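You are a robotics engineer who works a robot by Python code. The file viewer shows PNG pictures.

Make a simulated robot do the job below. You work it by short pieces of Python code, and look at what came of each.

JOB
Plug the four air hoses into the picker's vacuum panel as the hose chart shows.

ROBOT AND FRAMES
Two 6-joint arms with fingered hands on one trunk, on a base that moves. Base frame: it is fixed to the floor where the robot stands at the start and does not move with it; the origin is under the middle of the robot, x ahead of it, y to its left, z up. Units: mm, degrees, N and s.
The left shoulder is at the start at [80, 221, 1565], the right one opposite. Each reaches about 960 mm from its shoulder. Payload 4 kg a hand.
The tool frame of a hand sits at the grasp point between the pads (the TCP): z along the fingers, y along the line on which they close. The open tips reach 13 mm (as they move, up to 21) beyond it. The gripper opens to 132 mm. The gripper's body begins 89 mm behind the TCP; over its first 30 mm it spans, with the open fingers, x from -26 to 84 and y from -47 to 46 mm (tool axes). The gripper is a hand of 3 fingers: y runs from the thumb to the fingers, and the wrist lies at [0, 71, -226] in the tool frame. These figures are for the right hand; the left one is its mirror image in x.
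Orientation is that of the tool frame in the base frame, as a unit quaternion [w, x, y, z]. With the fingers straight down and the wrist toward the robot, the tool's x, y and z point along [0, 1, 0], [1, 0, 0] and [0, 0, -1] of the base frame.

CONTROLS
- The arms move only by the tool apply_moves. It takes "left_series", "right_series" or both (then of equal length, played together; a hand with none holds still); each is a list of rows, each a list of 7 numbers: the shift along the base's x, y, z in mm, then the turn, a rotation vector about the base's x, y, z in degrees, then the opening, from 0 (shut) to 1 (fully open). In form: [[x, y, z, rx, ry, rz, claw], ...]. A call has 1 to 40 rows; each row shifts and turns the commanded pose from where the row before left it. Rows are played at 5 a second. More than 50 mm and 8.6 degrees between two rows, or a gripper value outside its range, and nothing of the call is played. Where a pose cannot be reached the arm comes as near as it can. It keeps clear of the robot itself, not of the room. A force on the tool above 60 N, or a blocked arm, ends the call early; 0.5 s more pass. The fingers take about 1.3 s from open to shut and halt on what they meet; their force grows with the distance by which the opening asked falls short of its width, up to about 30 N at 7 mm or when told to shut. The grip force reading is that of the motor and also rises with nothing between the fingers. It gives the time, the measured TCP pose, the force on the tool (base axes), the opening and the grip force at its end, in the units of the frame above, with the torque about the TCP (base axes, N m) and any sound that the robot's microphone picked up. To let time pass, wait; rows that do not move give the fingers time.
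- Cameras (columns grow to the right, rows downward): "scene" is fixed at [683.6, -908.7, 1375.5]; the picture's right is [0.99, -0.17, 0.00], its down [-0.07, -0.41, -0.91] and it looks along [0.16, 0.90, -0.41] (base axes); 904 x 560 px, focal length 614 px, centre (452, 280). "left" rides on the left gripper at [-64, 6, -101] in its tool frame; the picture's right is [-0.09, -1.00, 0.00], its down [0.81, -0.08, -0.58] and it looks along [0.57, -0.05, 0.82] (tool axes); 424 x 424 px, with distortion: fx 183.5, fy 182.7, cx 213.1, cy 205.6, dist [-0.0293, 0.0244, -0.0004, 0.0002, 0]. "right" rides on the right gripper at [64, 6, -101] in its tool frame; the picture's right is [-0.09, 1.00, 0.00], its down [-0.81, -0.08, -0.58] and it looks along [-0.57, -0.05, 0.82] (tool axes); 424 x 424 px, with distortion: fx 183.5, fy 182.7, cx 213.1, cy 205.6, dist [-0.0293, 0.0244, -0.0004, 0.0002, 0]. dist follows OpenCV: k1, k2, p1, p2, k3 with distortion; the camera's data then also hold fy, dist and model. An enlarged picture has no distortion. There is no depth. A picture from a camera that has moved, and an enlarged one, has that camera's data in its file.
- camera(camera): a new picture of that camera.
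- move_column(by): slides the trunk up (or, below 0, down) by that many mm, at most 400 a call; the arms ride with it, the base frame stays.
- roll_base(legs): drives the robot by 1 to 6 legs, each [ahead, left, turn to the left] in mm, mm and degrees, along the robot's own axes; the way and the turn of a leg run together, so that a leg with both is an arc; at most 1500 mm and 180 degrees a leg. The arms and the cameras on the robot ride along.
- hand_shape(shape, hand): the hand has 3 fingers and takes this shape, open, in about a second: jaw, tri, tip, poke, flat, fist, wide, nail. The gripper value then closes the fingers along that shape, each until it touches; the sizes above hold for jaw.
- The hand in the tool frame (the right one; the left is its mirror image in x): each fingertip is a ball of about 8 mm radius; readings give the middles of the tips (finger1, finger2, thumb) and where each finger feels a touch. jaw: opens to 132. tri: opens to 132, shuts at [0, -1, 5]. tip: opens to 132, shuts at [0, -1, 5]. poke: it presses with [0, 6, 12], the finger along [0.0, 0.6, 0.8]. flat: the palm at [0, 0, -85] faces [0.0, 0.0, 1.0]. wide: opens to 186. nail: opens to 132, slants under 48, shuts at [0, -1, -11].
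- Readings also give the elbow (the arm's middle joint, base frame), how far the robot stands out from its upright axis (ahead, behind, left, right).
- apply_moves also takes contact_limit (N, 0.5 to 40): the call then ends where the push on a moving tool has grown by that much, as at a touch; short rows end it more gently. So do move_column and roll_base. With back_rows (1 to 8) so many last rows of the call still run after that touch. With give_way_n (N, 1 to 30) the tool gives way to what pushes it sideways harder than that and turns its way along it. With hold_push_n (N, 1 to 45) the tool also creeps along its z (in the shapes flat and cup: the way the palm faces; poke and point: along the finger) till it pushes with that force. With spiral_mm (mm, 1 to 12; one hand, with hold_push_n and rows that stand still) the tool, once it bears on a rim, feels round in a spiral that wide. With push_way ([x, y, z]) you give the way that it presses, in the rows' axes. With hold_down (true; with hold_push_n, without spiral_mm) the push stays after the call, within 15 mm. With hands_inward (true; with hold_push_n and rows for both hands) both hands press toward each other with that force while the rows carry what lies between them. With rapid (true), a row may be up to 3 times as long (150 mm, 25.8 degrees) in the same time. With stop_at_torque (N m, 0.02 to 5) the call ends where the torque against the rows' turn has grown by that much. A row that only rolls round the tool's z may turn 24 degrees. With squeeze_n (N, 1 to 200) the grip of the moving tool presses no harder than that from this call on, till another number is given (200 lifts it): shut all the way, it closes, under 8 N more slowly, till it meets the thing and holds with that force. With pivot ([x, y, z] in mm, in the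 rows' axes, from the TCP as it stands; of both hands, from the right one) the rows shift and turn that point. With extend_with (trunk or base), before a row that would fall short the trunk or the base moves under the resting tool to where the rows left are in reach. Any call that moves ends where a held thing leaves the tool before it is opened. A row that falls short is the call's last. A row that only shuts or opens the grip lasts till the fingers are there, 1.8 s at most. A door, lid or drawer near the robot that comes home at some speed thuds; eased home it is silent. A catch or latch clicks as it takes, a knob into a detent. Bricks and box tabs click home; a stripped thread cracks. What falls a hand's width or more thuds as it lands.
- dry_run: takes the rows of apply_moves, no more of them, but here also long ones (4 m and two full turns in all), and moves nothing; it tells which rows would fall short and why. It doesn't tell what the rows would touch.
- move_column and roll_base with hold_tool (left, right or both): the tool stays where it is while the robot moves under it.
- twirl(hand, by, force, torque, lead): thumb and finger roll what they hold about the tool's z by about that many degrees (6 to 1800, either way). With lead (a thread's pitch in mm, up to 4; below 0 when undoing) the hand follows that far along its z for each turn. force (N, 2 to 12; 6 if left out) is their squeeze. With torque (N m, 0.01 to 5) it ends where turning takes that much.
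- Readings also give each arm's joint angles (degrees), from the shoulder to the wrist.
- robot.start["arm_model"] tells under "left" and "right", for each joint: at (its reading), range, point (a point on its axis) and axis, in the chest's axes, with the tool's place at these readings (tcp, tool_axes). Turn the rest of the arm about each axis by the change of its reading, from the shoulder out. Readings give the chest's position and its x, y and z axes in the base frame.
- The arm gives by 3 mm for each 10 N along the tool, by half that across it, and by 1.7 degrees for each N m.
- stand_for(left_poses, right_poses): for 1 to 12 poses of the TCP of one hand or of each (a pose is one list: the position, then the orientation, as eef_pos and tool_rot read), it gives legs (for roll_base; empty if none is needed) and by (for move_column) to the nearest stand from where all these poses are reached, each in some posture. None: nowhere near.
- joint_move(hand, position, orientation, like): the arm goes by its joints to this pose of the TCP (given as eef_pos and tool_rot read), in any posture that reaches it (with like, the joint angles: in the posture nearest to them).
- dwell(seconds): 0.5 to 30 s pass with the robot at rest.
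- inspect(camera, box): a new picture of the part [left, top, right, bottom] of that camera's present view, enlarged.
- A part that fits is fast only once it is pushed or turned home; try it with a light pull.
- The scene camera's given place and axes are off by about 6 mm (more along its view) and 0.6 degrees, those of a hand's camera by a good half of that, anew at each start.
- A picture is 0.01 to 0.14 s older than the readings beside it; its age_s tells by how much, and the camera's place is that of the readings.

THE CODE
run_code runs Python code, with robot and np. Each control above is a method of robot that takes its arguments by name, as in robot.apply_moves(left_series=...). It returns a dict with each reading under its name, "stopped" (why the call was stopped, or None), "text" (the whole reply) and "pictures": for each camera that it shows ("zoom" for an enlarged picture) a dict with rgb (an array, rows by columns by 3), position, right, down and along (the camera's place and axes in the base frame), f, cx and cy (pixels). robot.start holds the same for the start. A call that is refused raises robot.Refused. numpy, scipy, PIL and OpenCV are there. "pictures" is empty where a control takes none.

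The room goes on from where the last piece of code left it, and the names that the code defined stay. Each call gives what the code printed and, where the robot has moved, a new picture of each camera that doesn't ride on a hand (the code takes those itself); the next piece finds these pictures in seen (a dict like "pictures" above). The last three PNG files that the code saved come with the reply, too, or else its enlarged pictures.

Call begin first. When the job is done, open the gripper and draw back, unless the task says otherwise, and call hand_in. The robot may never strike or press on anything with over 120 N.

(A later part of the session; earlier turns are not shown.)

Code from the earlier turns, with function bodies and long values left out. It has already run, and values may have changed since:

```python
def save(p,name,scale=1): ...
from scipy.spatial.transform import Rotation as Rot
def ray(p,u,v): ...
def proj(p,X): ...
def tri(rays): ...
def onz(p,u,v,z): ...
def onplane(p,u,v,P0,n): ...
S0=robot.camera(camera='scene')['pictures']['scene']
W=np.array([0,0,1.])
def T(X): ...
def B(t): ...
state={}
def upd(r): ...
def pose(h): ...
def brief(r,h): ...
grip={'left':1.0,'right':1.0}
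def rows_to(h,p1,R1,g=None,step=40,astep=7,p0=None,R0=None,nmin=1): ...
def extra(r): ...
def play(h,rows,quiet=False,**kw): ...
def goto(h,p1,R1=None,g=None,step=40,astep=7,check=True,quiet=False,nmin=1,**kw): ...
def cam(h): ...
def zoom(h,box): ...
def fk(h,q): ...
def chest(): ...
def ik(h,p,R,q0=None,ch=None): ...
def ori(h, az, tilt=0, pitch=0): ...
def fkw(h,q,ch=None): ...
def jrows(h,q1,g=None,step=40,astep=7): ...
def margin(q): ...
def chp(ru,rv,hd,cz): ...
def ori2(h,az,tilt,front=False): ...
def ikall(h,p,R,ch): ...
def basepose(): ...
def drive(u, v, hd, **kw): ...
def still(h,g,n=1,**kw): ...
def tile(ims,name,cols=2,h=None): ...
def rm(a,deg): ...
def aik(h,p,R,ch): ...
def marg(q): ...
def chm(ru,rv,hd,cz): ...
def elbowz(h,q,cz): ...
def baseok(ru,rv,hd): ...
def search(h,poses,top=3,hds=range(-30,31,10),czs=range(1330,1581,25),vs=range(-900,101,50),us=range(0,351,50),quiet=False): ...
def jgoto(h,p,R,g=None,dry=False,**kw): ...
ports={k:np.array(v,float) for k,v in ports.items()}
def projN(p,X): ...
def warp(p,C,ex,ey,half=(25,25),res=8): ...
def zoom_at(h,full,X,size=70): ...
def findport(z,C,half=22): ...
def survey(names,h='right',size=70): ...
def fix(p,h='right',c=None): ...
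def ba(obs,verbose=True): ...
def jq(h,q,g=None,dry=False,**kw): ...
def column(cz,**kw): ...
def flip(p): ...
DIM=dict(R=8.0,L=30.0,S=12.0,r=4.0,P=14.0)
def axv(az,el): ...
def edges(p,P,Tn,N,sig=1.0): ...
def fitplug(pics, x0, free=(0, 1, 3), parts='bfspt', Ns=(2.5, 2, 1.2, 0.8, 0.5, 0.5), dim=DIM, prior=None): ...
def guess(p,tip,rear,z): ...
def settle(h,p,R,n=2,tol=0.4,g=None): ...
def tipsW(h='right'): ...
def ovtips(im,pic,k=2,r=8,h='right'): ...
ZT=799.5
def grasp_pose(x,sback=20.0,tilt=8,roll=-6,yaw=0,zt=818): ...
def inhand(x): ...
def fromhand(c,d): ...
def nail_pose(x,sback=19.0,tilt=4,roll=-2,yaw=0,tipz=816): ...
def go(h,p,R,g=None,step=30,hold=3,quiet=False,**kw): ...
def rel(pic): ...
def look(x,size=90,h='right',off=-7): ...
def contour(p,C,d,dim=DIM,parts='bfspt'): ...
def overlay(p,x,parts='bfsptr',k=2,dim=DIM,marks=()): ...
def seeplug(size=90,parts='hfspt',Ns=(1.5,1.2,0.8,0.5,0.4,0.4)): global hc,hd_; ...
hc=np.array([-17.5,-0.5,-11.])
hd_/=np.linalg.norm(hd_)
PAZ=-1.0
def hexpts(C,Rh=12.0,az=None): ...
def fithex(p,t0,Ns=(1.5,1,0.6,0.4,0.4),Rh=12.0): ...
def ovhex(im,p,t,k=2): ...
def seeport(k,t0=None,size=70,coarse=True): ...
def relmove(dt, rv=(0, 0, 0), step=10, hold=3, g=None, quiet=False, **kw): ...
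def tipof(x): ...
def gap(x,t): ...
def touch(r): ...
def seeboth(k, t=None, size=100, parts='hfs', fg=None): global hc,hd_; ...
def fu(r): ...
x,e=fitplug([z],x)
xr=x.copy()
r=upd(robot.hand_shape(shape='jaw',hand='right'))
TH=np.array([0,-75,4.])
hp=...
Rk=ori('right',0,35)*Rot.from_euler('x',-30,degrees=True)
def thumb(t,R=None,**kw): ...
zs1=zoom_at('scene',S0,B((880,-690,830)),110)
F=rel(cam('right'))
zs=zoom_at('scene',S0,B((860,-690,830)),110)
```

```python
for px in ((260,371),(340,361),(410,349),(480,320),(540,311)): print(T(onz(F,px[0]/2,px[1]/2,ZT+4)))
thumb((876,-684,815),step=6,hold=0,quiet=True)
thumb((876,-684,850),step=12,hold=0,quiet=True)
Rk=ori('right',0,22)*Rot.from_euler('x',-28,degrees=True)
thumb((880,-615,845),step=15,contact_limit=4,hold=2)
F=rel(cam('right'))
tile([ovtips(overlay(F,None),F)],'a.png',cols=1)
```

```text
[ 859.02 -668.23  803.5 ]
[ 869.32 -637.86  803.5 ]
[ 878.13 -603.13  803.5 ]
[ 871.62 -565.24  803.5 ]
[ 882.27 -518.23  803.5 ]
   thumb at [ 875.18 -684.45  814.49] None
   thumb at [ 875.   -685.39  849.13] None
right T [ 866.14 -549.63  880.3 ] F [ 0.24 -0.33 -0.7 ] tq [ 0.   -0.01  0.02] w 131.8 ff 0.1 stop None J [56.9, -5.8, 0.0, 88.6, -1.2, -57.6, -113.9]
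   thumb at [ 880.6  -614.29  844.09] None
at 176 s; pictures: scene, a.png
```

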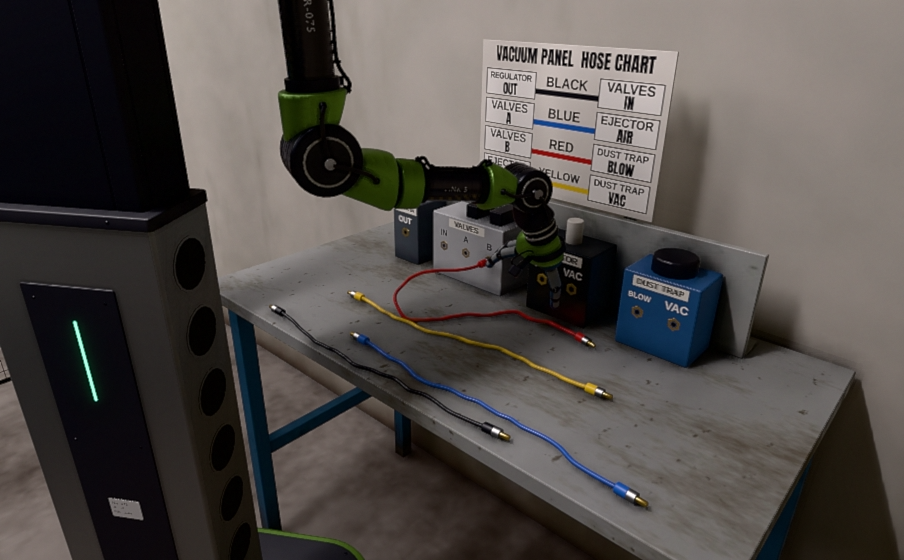

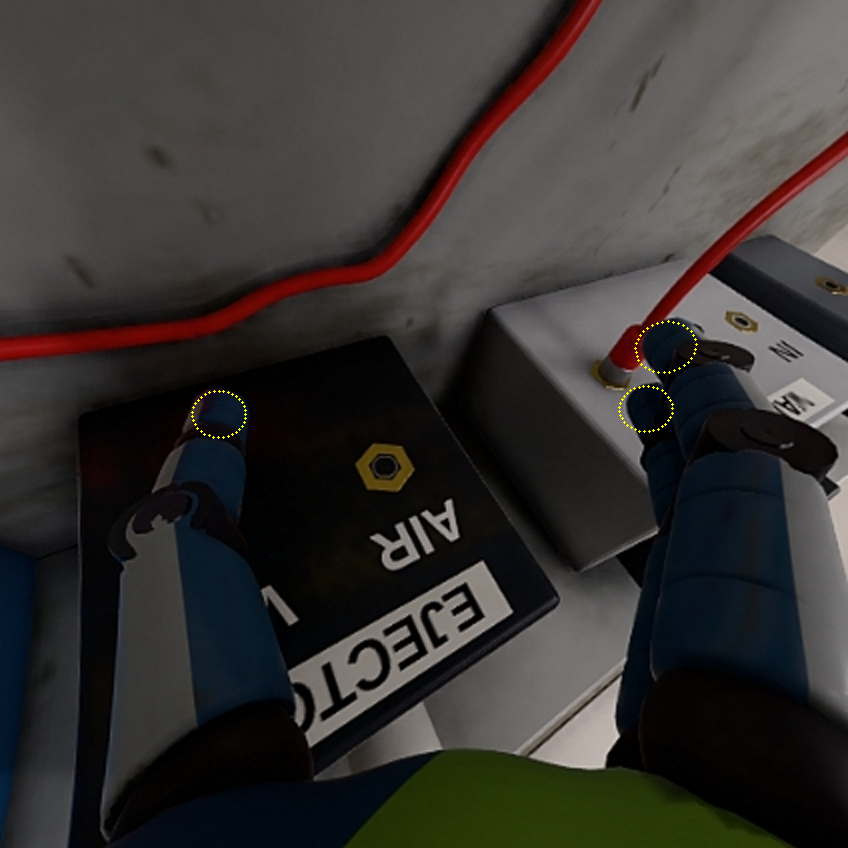

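```python
thumb((890,-628,825),step=8,contact_limit=3,hold=1)
r=relmove([0,0,-18],step=2,hold=0,contact_limit=2); touch(r); print(T(tipsW()[2]))
relmove([0,0,0.8],hold=1,quiet=True)
r=relmove([-85,5,0],step=6,hold=2,contact_limit=6); touch(r); print(T(tipsW()[2]))
F=rel(cam('right'))
tile([ovtips(overlay(F,None),F)],'a.png',cols=1)
```

```text
right T [ 876.61 -562.2   860.2 ] F [ 0.34 -1.46 -0.1 ] tq [ 0.02 -0.01  0.03] w 131.8 ff 0.0 stop None J [57.6, -2.8, 0.0, 82.1, -1.6, -54.3, -114.0]
   thumb at [ 890.27 -627.15  824.21] None
right T [ 875.79 -562.56  846.7 ] F [0.09 0.58 0.4 ] tq [-0.02  0.01 -0.01] w 131.8 ff 0.0 stop stopped in row 9 (right hand): the force on the tool changed by as much as was asked; the commanded pose now lies on the row's line, as far along as the tool got J [57.6, -2.2, 0.0, 79.0, -1.8, -51.6, -113.9]
  ! stopped in row 9 (right hand): the force on the tool changed by as much as was asked; the commanded pose now lies on the row's line, as far along as the tool got
  tips [[11.2, 72.5, 6.7], [-12.4, 72.2, 6.2], [0.7, -75.4, 3.8]] touch [None, None, [5.5, -83.5, 10.9]]
[ 889.41 -627.73  811.1 ]
right T [ 789.28 -557.07  846.3 ] F [-0.26 -1.09  0.3 ] tq [0.01 0.04 0.01] w 131.8 ff 0.1 stop None J [65.1, -13.5, 0.0, 89.8, 2.4, -51.7, -123.2]
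  tips [[11.2, 72.5, 6.7], [-12.4, 72.2, 6.2], [0.7, -75.4, 3.8]] touch None
[ 802.79 -621.95  810.14]
at 185 s; pictures: scene, a.png
```

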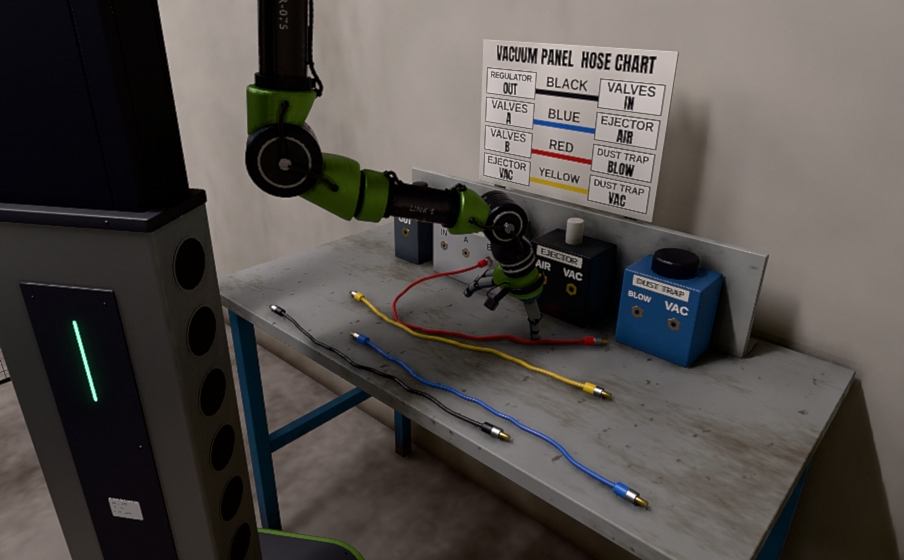

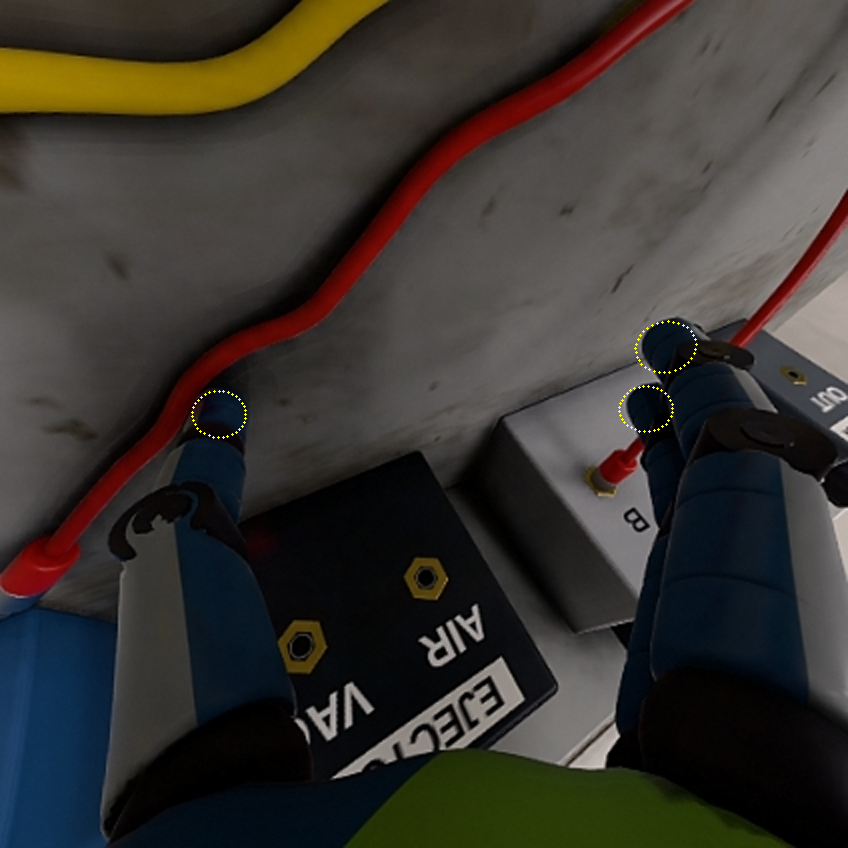

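```python
relmove([8,0,3],hold=0,quiet=True); relmove([0,0,45],step=15,hold=0,quiet=True)
jgoto('right',B([820,-680,900]),ori('right',-20,8))
F=rel(cam('right')); tile([overlay(F,None)],'a.png',cols=1)
```

```text
q [ 55.  -1.   0.  88. -40. -79. -86.] path [[798, -558, 893], [799, -572, 887], [800, -587, 883], [802, -604, 881], [805, -622, 881], [809, -640, 885], [814, -659, 890], [820, -679, 899]]
right T [ 819.89 -678.18  899.5 ] F [0.24 0.45 0.2 ] tq [ 0.02 -0.02 -0.03] w 131.8 ff 0.0 stop None J [55.3, -1.2, 0.0, 88.4, -40.2, -78.6, -86.6]
at 189 s; pictures: scene, a.png
```

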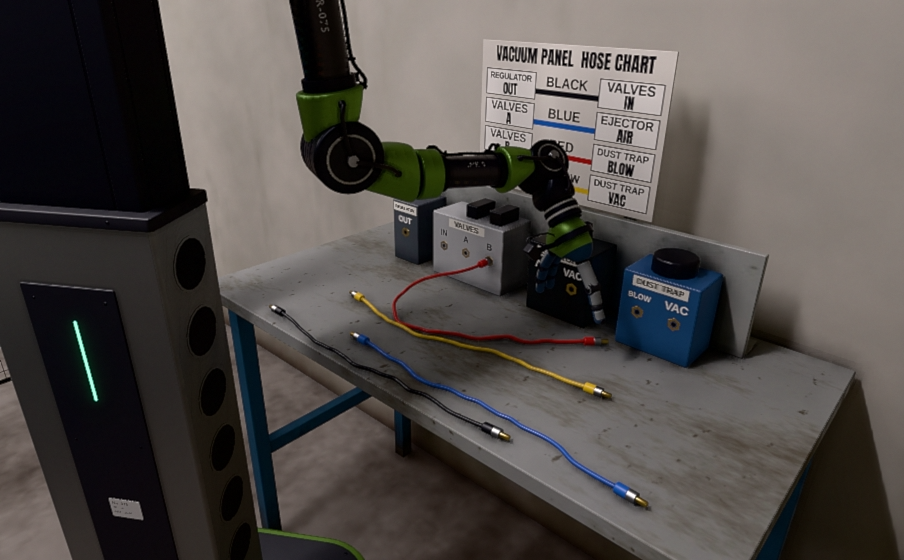

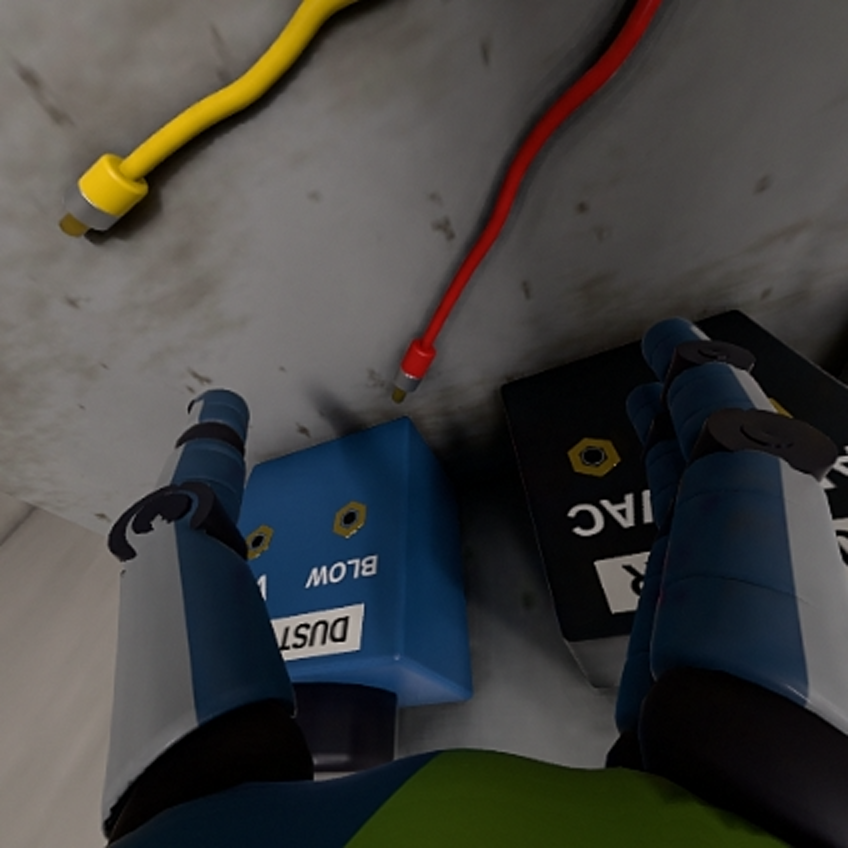

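```python
x=guess(F,(398/2,400/2),(424/2,345/2),ZT+8); z,full=look(x,60); x,e=fitplug([z],x); print(x,e)
d=axv(x[3],0); n=axv(x[3]+90,0); c=T(B(x[:3])-17*d+24*n); print(c)
jgoto('right',B((c[0]-15,c[1],865))-Rk.apply(TH),Rk,quiet=True)
thumb((c[0],c[1],840),step=10,hold=1,quiet=True)
thumb((c[0],c[1],812.5),step=5,contact_limit=3,hold=1)
thumb((c[0]-46,c[1]-16,812.5),step=5,contact_limit=5,hold=2)
relmove([7,5,3],hold=0,quiet=True); relmove([0,0,45],step=15,hold=0,quiet=True)
jgoto('right',B([810,-700,890]),ori('right',-45,4))
F=rel(cam('right')); tile([overlay(F,None)],'a.png',cols=1)
```

```text
[ 871.6  -719.84  807.5   -49.4     0.  ] 0.054607156013482934
[ 878.76 -691.31  807.5 ]
q [  68.   -2.    0.   88.    4.  -61. -126.] path [[820, -678, 900], [821, -666, 892], [824, -655, 888], [827, -645, 886], [832, -637, 887], [837, -631, 889], [843, -627, 894], [849, -625, 900]]
   thumb at [ 877.98 -691.73  840.39] None
right T [ 864.86 -625.06  849.  ] F [-0.31  0.26  0.1 ] tq [-0.02 -0.02  0.01] w 131.8 ff 0.0 stop None J [67.0, 1.6, 0.0, 75.4, 3.6, -52.3, -125.6]
   thumb at [ 878.5  -689.78  812.61] None
right T [ 819.31 -645.58  849.8 ] F [ 0.8   0.64 -1.3 ] tq [ 0.01  0.02 -0.02] w 131.8 ff 0.0 stop None J [74.5, -2.2, 0.0, 79.1, 7.9, -52.5, -134.9]
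   thumb at [ 833.44 -710.39  813.74] None
q [ 57.   7.   0.  77. -39. -94. -70.] path [[824, -639, 896], [820, -638, 886], [817, -643, 879], [814, -654, 875], [812, -669, 876], [810, -688, 883]]
right T [ 812.67 -698.62  891.1 ] F [-0.39 -1.24  0.  ] tq [-0.02  0.01  0.04] w 131.8 ff 0.1 stop None J [57.7, 6.8, 0.0, 77.8, -39.2, -94.3, -70.3]
at 201 s; pictures: scene, a.png
```

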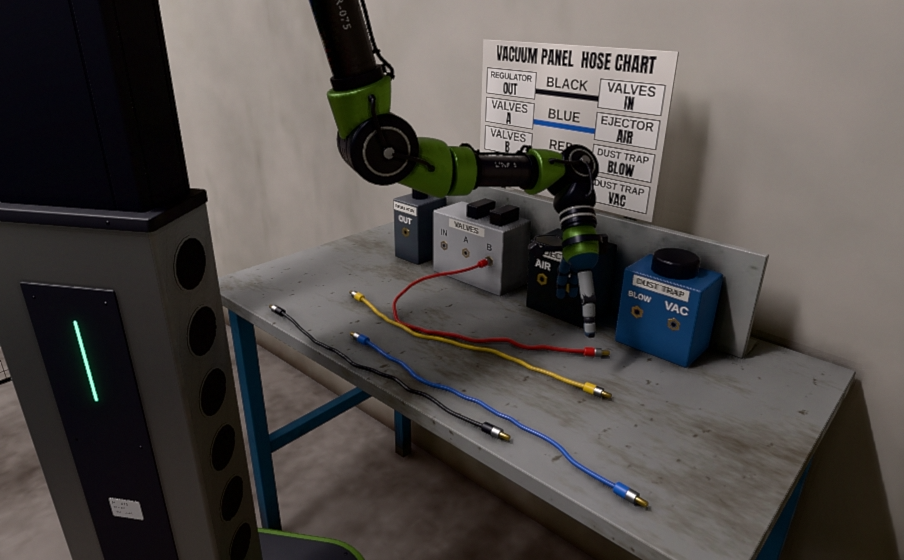

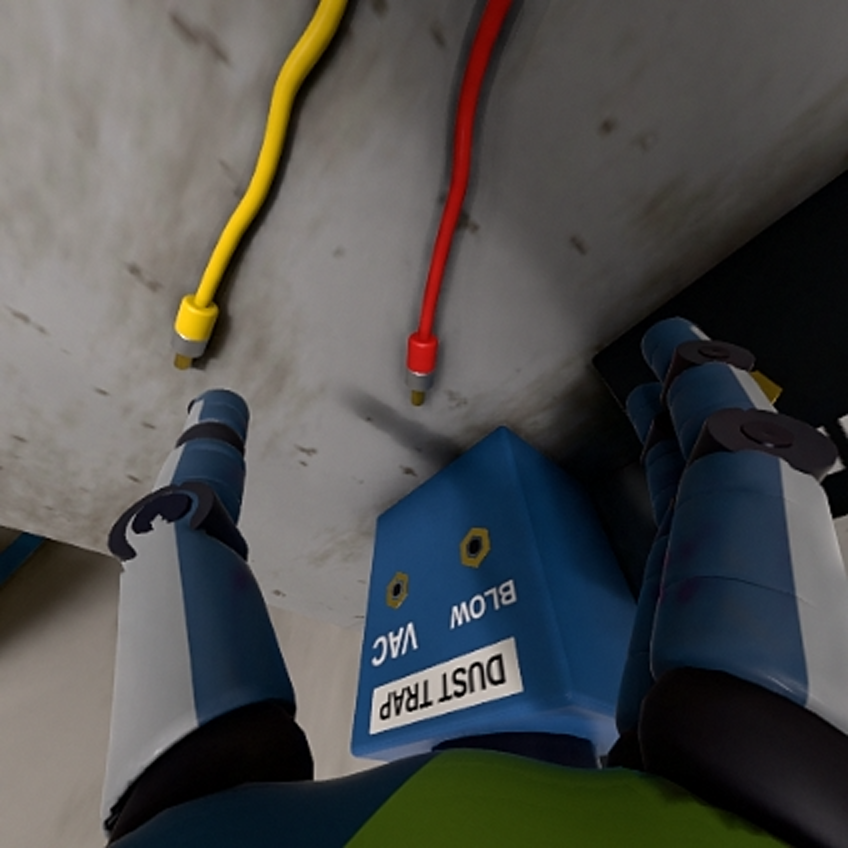

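```python
SB=17.6
def seetable(x,size=80,free=(0,1,3),Ns=(2.5,2,1.2,0.8,0.5,0.5),parts='bfspt'):
    z,full=look(x,size); x,e=fitplug([z],x,free=free,Ns=Ns,parts=parts); print('  table plug',x,'err %.2f'%e); return x,z
def prepick(x,tilt=4,roll=-2):
    if state['right_shape']!='nail': upd(robot.hand_shape(shape='nail',hand='right'))
    still('right',0.21,1,quiet=True)
    p,R=nail_pose(x,SB,tilt,roll,0,tipz=838); go('right',p,R,step=15,quiet=True)
    x,z=seetable(x)
    p,R=nail_pose(x,SB,tilt,roll,0,tipz=815); go('right',p,R,step=6,contact_limit=4)
    x,z=seetable(x,100); x2,z=seetable(x,100,free=(0,1,2,3),Ns=(1,.6,.4,.4))
    print('  in hand',inhand(x),inhand(x2))
    return x,x2,z
x=guess(F,(417/2,404/2),(425/2,337/2),ZT+8); x,z=seetable(x,60)
x,x2,z=prepick(x)
tile([ovtips(overlay(z,x2),z),overlay(rel(cam('right')),None)],'a.png')
```

```text
table plug [ 838.18 -741.4   807.5   -55.13    0.  ] err 0.08
  table plug [ 837.14 -741.53  807.5   -55.22    0.  ] err 0.10
right T [ 828.55 -727.61  804.6 ] F [-0.97 -0.23  0.6 ] tq [-0.02 -0.02  0.02] w 28.0 ff 0.1 stop None J [61.3, 19.7, 0.0, 44.9, -36.0, -81.0, -53.2]
  table plug [ 837.42 -741.52  807.5   -55.08    0.  ] err 0.12
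  table plug [ 836.5  -740.27  809.12  -55.17    0.  ] err 0.03
  in hand (array([-16.66,  -0.61,  -1.74]), array([-1.  , -0.  ,  0.07])) (array([-15.22,  -0.58,  -3.46]), array([-1.  , -0.  ,  0.07]))
at 208 s; pictures: scene, a.png
```

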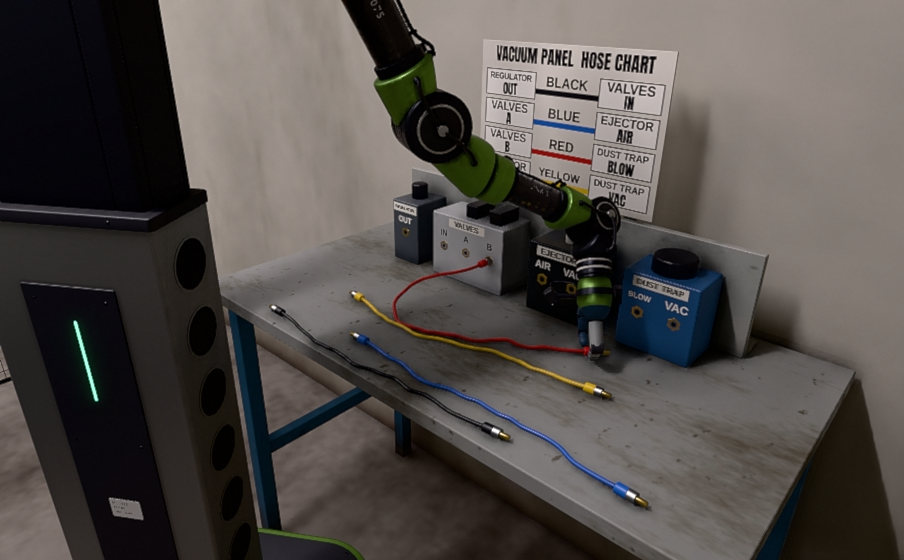

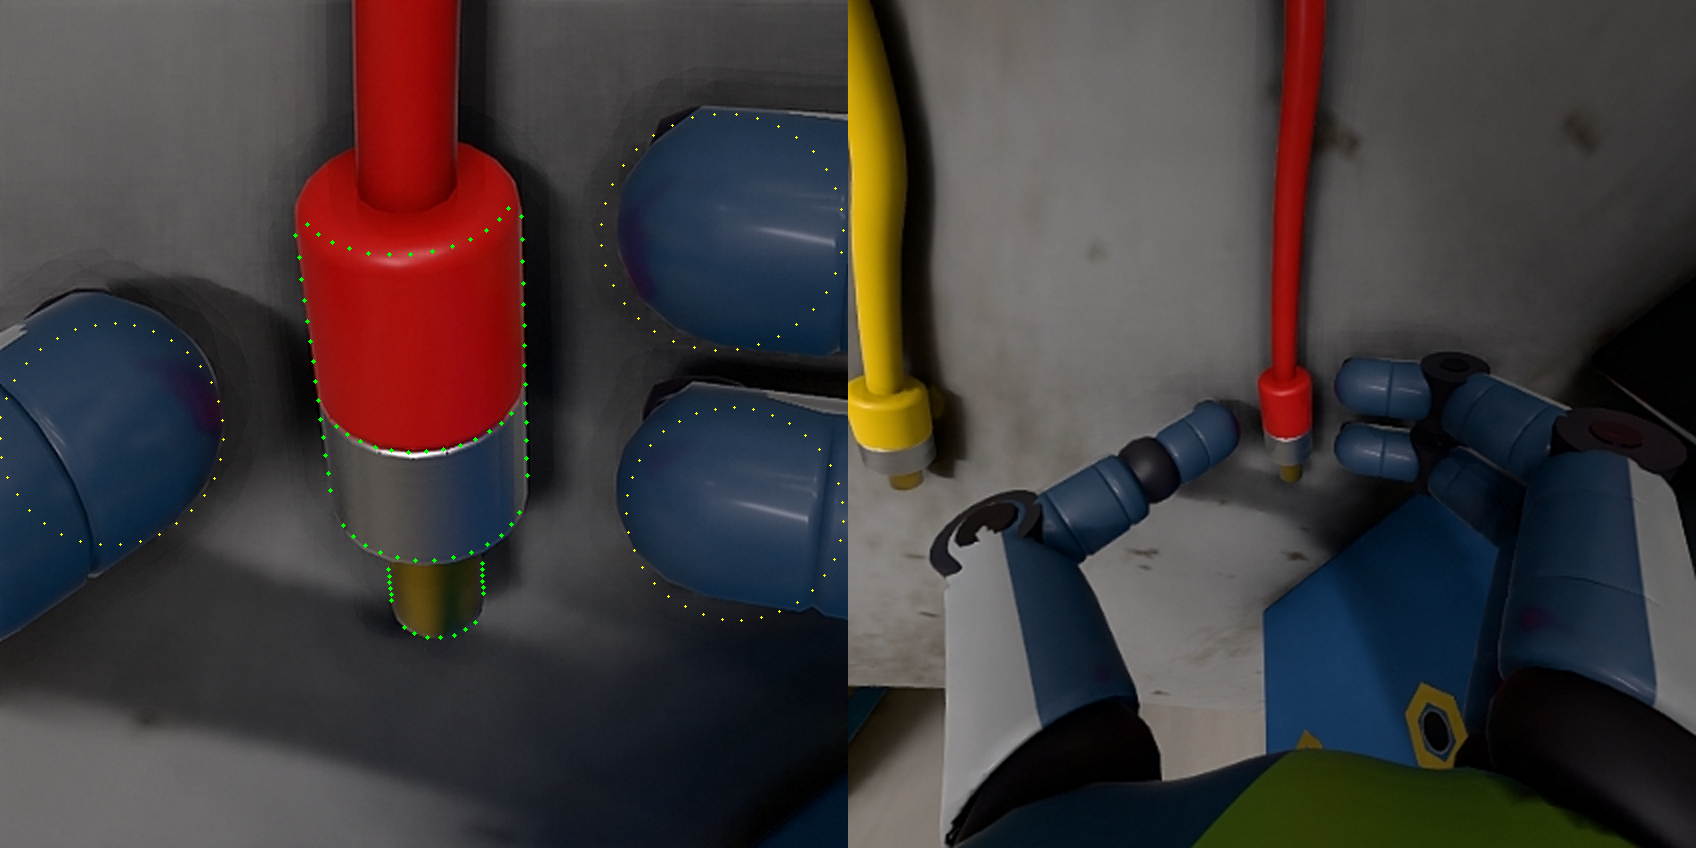

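```python
def correct(x2,want=(-17.3,-1.0)):
    c,dd=inhand(x2); p,R=pose('right'); dl=np.array([c[0]-want[0],c[1]-want[1],0]); w=T(R.apply(dl)); w[2]=0
    print('  correct',w)
    if np.linalg.norm(w)>0.6: relmove(w,hold=2,quiet=True)
def press(x2):
    r=play('right',[[0,0,0,0,0,0,0.21]]*12,hold_push_n=3,push_way=[0,0,-1]); touch(r)
    x2,z=seetable(x2,100,free=(0,1,2,3),Ns=(2.5,2,1,.6,.4,.4)); print('  in hand',inhand(x2)); return x2,z
def close(x2):
    global hc,hd_
    r=play('right',[[0,0,0,0,0,0,0]]*8,hold_push_n=3,push_way=[0,0,-1],squeeze_n=12); touch(r)
    hc=np.array([inhand(x2)[0][0],-1.2,-9.2]); hd_=np.array([-1,-0.02,0.04]); hd_/=np.linalg.norm(hd_)
    x,z,full=seeplug(Ns=(2,1.5,1.2,.8,.5,.4)); return x,z
correct(x2); x2,z=press(x2); im1=ovtips(overlay(z,x2),z)
c=inhand(x2)[0]
if -18.6<c[0]<-16.3:
    x,z=close(x2)
tile([im1,overlay(z,x,'hfsptr')],'a.png')
```

```text
correct [-0.85  1.94  0.  ]
right T [ 827.98 -725.17  800.2 ] F [-1.18 -0.32  3.5 ] tq [-0.02  0.06  0.02] w 28.1 ff 0.1 stop None J [61.0, 20.3, 0.0, 42.8, -36.2, -80.2, -52.0]
  tips [[11.6, 20.6, -10.2], [-12.6, 22.4, -11.7], [-0.4, -22.9, -12.0]] touch [None, None, [5.7, -21.9, -0.3]]
  table plug [ 836.1  -740.07  809.58  -55.34    0.  ] err 0.03
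  in hand (array([-17.49,  -1.52,  -8.23]), array([-1.  , -0.  ,  0.07]))
right T [ 827.16 -726.31  799.1 ] F [-0.78  0.78  3.5 ] tq [-0.01 -0.02 -0.03] w 12.8 ff 11.9 stop None J [61.1, 20.6, 0.0, 42.1, -36.2, -79.8, -51.9]
  tips [[12.1, 13.7, -10.6], [-12.4, 12.1, -11.9], [-0.1, -14.5, -12.9]] touch [[10.2, 8.9, -10.5], [-11.2, 6.7, -10.6], [0.0, -7.8, -10.3]]
plug [ 835.99 -741.57  810.22  -56.19    0.19] err 0.04 in hand [-18.33  -1.06  -9.88] [-0.998, -0.019, 0.068]
at 215 s; pictures: scene, a.png
```

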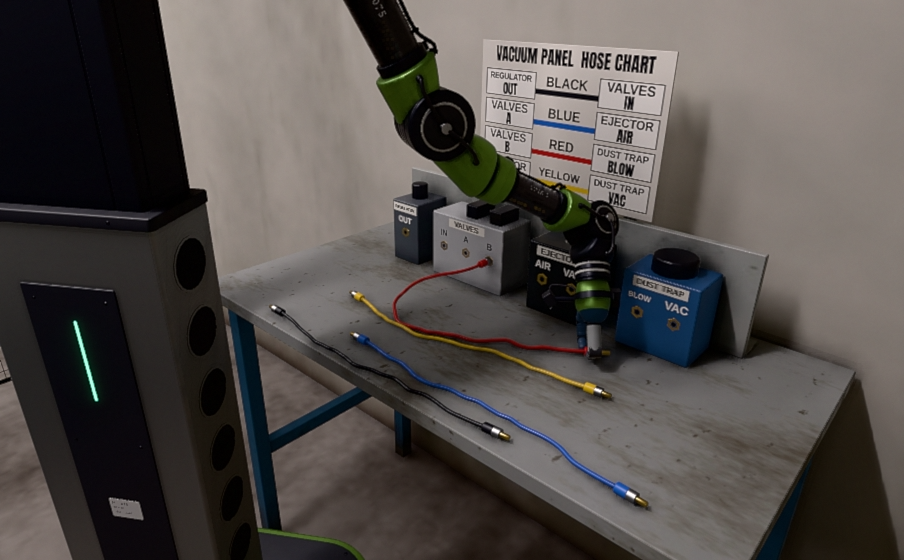

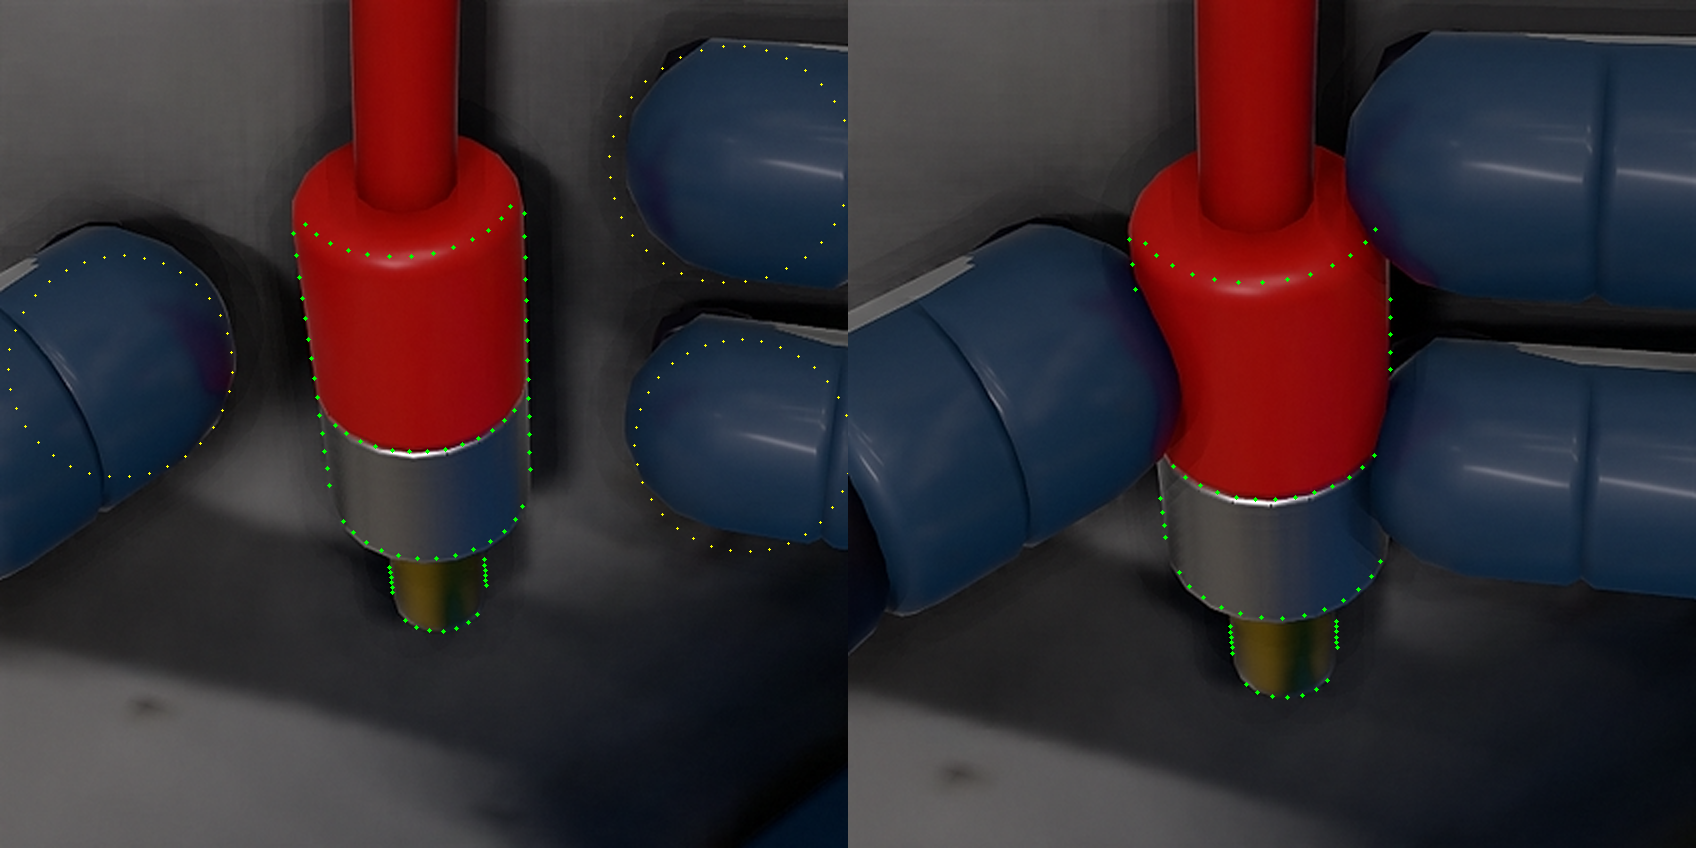

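```python
def lift(sq=20):
    r=play('right',[[0,0,6,0,0,0,0]]*5+[[0,0,0,0,0,0,0]]*3,squeeze_n=sq); touch(r)
    return seeplug()
ports['BLOW']=np.array([906.5,-771,876.]);ports['DVAC']=np.array([905.3,-838,876.]);ports['EVAC']=np.array([909,-632,876.]);ports['AIR']=np.array([910,-565,876.]);ports['B']=np.array([912.3,-430,876.]);ports['A']=np.array([913.5,-366,876.]);ports['IN']=np.array([914.5,-302,876.]);ports['OUT']=np.array([917,-178,876.])
def front(k,dist=45,roll=0):
    # TCP pose that puts the pin's tip dist before port k, on its axis
    R=ori('right',PAZ,3.0); d=R.apply(hd_); a=axv(PAZ,0)
    w=np.cross(d,a); R=Rot.from_rotvec(w*np.array([0,0,1]))*R       # yaw only; the pitch stays at the nominal 3 degrees
    R=Rot.from_rotvec(-a*roll,degrees=True)*R if roll else R
    p=B(ports[k])-a*(dist+DIM['P'])-R.apply(hc); return p,R
x,z,full=lift()
go('right',B([815,-750,870]),ori('right',-30,3),step=20,hold=0)
go('right',*front('BLOW',35),step=15)
x,z,full=seeplug(); tp,zp=seeport('BLOW'); print(gap(x,tp))
tile([overlay(z,x,'hfsptr'),ovhex(overlay(zp,x,'fspt'),zp,tp)],'a.png')
```

```text
right T [ 826.91 -725.98  827.2 ] F [-0.05  0.56 -0.5 ] tq [0.01 0.01 0.03] w 12.3 ff 19.8 stop None J [61.0, 16.6, 0.0, 53.6, -35.6, -85.9, -56.3]
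  tips [[12.0, 12.5, -10.9], [-12.4, 12.8, -11.4], [0.6, -14.0, -14.4]] touch [[8.8, 8.1, -11.0], [-10.4, 7.1, -11.2], [0.2, -7.3, -12.6]]
plug [ 835.79 -741.69  837.92  -56.67    0.54] err 0.04 in hand [-18.69  -1.3   -9.46] [-0.998, -0.027, 0.061]
right T [ 814.24 -750.72  871.4 ] F [-0.32 -0.38  0.2 ] tq [-0.01 -0.02 -0.01] w 12.2 ff 14.0 stop None J [63.7, 9.7, 0.0, 70.6, -40.9, -78.4, -84.1]
right T [ 840.79 -766.99  861.4 ] F [-0.78 -0.78 -0.4 ] tq [-0.03 -0.02  0.  ] w 12.2 ff 14.3 stop None J [66.1, 9.5, 0.0, 69.4, -36.6, -56.4, -110.6]
plug [ 859.06 -768.32  871.35   -1.13   -0.62] err 0.04 in hand [-18.73  -1.59  -9.  ] [-0.998, -0.031, 0.062]
port BLOW [ 900.34 -770.59  875.51] err 0.03
[26.32 -1.51  4.33]
at 220 s; pictures: scene, a.png
```

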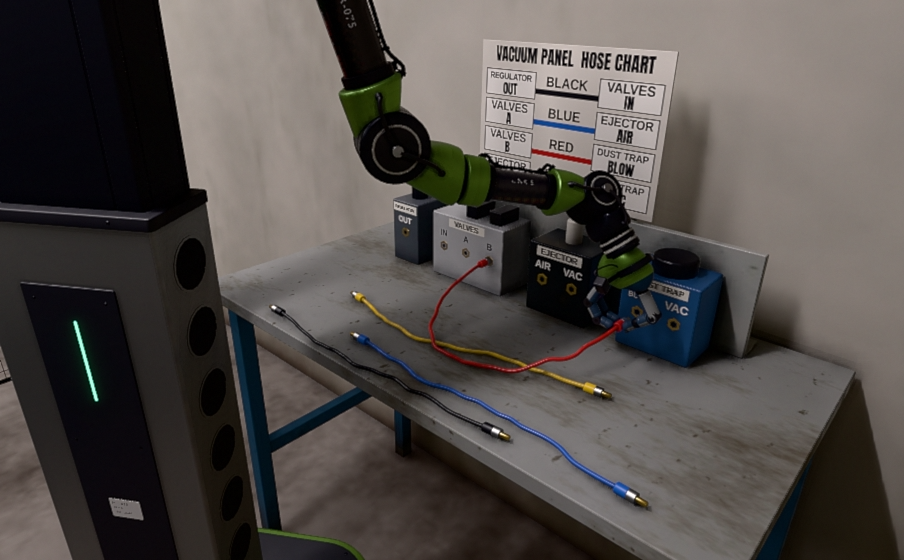

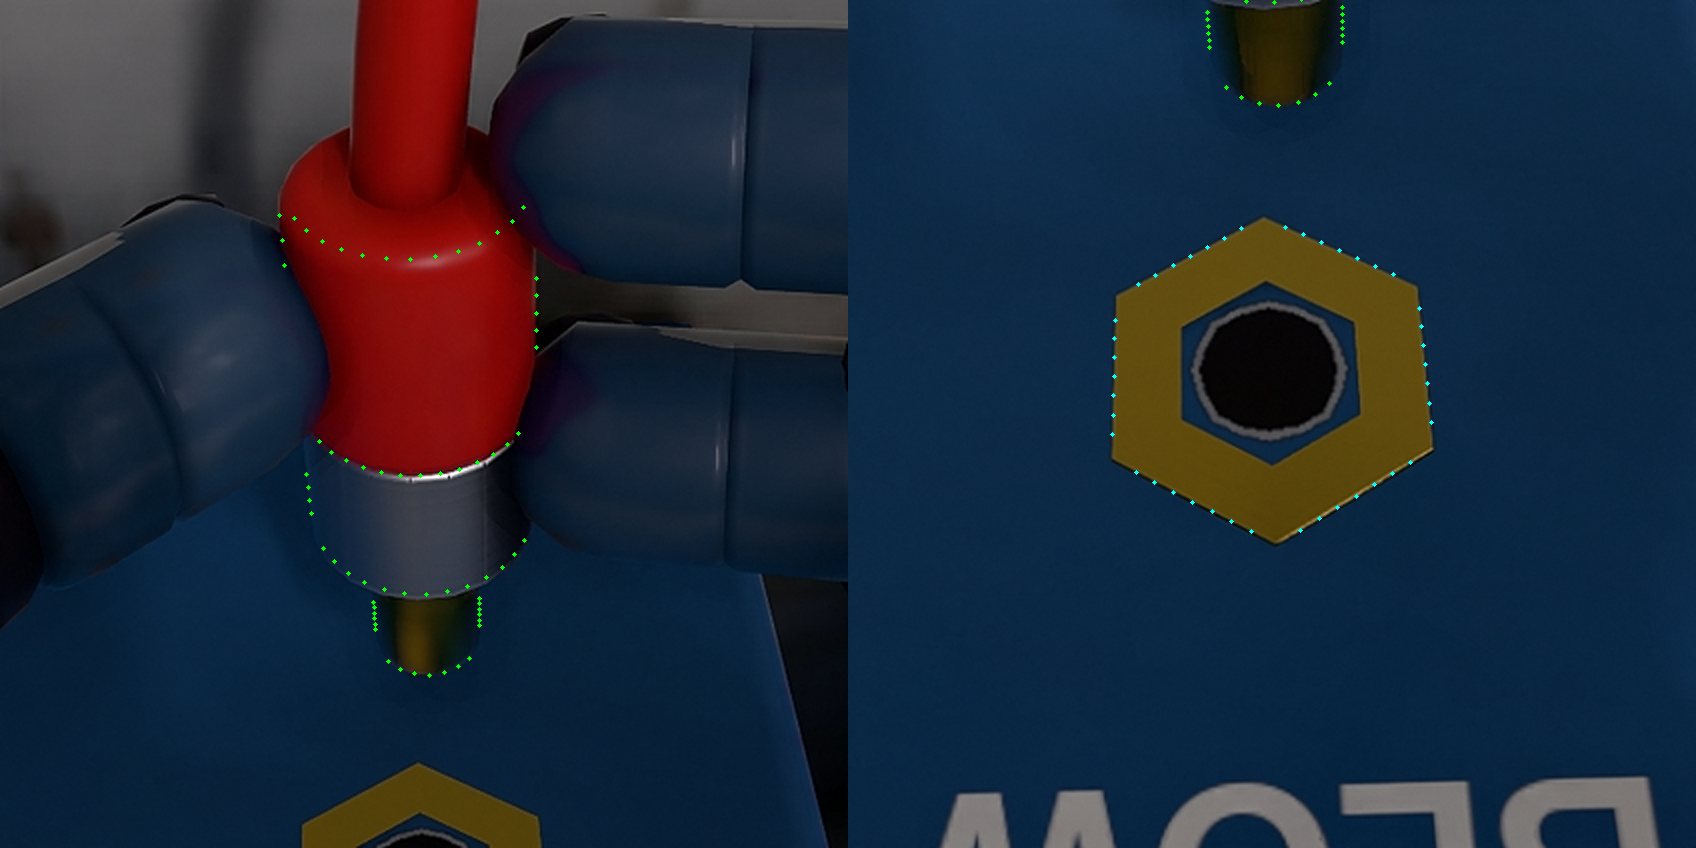

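```python
PAZ=-1.6
def along(a,b=0,c=0): return T(a*axv(PAZ,0)+b*axv(PAZ+90,0)+c*W)
def lineup(k,tp,dist=7,n=3,tol=0.55):
    x=fromhand(hc,hd_)
    for i in range(n):
        g=gap(x,tp)
        if i and abs(g[1])<tol and abs(g[2])<tol: break
        relmove(along(g[0]-dist,g[1],g[2]),step=6,quiet=True)
        tp,zp=seeport(k,tp); x=fromhand(hc,hd_); print('  gap',gap(x,tp))
    return tp,ovhex(overlay(zp,x,'fspt'),zp,tp),gap(x,tp)
def enter(k,g,depth=7):
    r=relmove(along(g[0]+depth),step=1,hold=0,contact_limit=4)
    r=upd(robot.dwell(seconds=0.6)); brief(r,'right'); touch(r)
    x,t,z,full=seeboth(k); return ovhex(overlay(z,x,'hfs'),z,t)
tp,im1,g=lineup('BLOW',tp)
im2=enter('BLOW',g)
tile([im1,im2],'a.png')
```

```text
port BLOW [ 899.23 -771.88  876.59] err 0.02
  gap [ 6.9  -0.11 -1.01]
port BLOW [ 899.25 -771.84  876.55] err 0.02
  gap [ 6.94 -0.21 -0.95]
port BLOW [ 899.5  -770.68  875.8 ] err 0.02
  gap [6.52 0.31 0.8 ]
right T [ 871.19 -771.22  866.2 ] F [-3.84  0.09  0.5 ] tq [-0.02 -0.02 -0.02] w 11.6 ff 20.5 stop None J [64.1, 14.3, 0.0, 63.5, -37.8, -56.7, -107.8]
right T [ 871.41 -771.27  866.1 ] F [-4.3   1.26 -0.1 ] tq [-0.04 -0.06  0.04] w 11.4 ff 20.2 stop None J [64.1, 14.4, 0.0, 63.4, -37.8, -56.7, -107.8]
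  tips [[11.7, 13.0, -10.5], [-11.5, 12.6, -10.7], [-0.9, -13.6, -13.1]] touch [[9.2, 8.2, -11.3], [-11.8, 6.5, -10.8], [0.3, -8.0, -12.0]]
  plug az/el [-0.81  1.98] in hand [-18.98  -1.07  -9.44] face gap 9.2 err 0.02
at 227 s; pictures: scene, a.png
```

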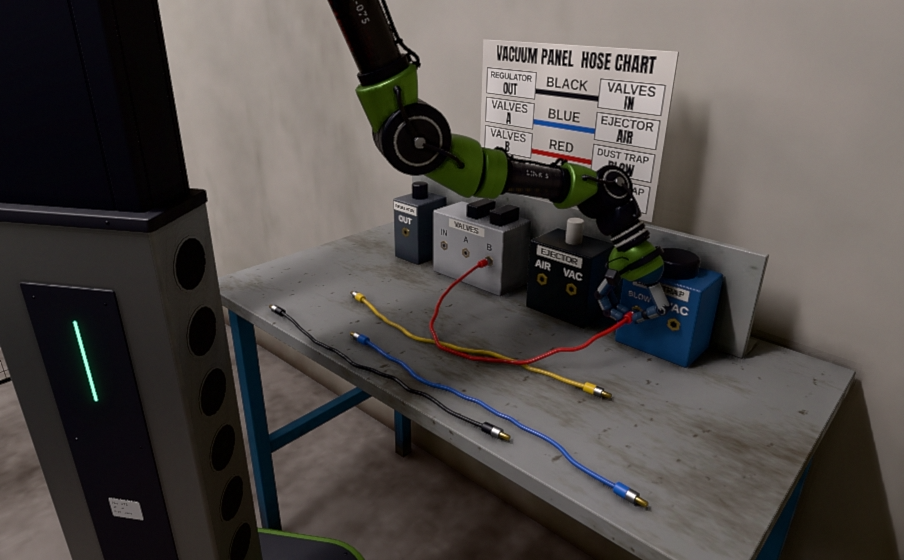

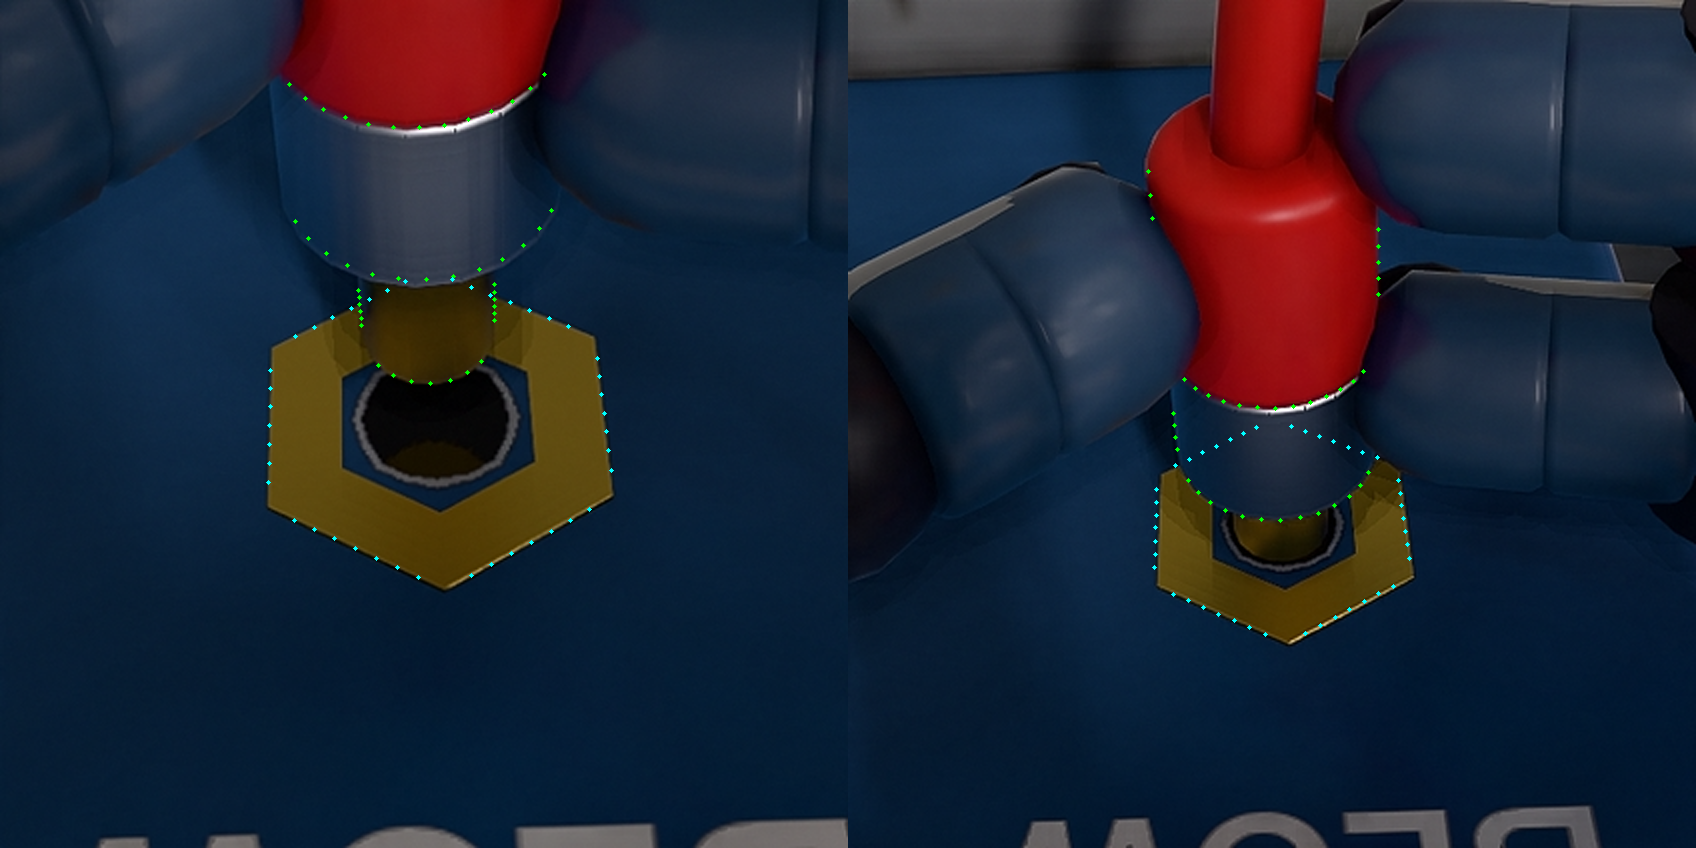

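```python
def home(k,fmax=22,n=12):
    snap=False
    for i in range(n):
        r=relmove(along(2),step=0.7,hold=2,quiet=True); f=fu(r); print('  F',f,r['right_finger_force'],end='')
        if 'snap' in r['text'] or 'click' in r['text']: snap=True; break
        if r['stopped'] or f[0]<-fmax or abs(f[1])>8 or abs(f[2])>8: break
    print(); 
    if snap: r=relmove(along(1),step=0.5,hold=2)
    x,t,z,full=seeboth(k); return snap,ovhex(overlay(z,x,'hfs'),z,t)
def pull(k):
    for i in range(14):
        r=relmove(along(-1.0),step=1.2,hold=3,quiet=True); f=fu(r); print('%.1f'%f[0],end=' ')
        if f[0]>2.5: break
    print(); x,t,z,full=seeboth(k); return ovhex(overlay(z,x,'hfs'),z,t)
snap,im1=home('BLOW'); print(snap)
im2=pull('BLOW') if snap else im1
tile([im1,im2],'a.png')
```

```text
F [-4.68  0.8  -0.3 ] 20.1  F [-4.13  0.99 -0.2 ] 20.3  F [-4.66  0.52  0.8 ] 19.7  F [-8.9   0.29  0.9 ] 20.0  F [-10.19   0.46   1.1 ] 20.1  F [-12.28   0.77   0.7 ] 20.2  ! heard: snap
  F [-9.33  0.39 -0.4 ] 20.1
right T [ 881.91 -769.64  866.1 ] F [-10.96   0.32   0.3 ] tq [-0.01 -0.14 -0.01] w 11.3 ff 19.5 stop None J [63.3, 16.3, 0.0, 60.5, -38.4, -56.6, -106.3]
  plug az/el [-1.43  1.52] in hand [-18.68  -1.5   -9.01] face gap -0.4 err 0.02
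True
-10.4 -8.3 -4.6 -3.9 -2.6 -0.6 1.2 4.0 
  plug az/el [-1.31  1.01] in hand [-19.46  -1.41  -8.62] face gap -0.5 err 0.01
at 244 s; pictures: scene, a.png
```

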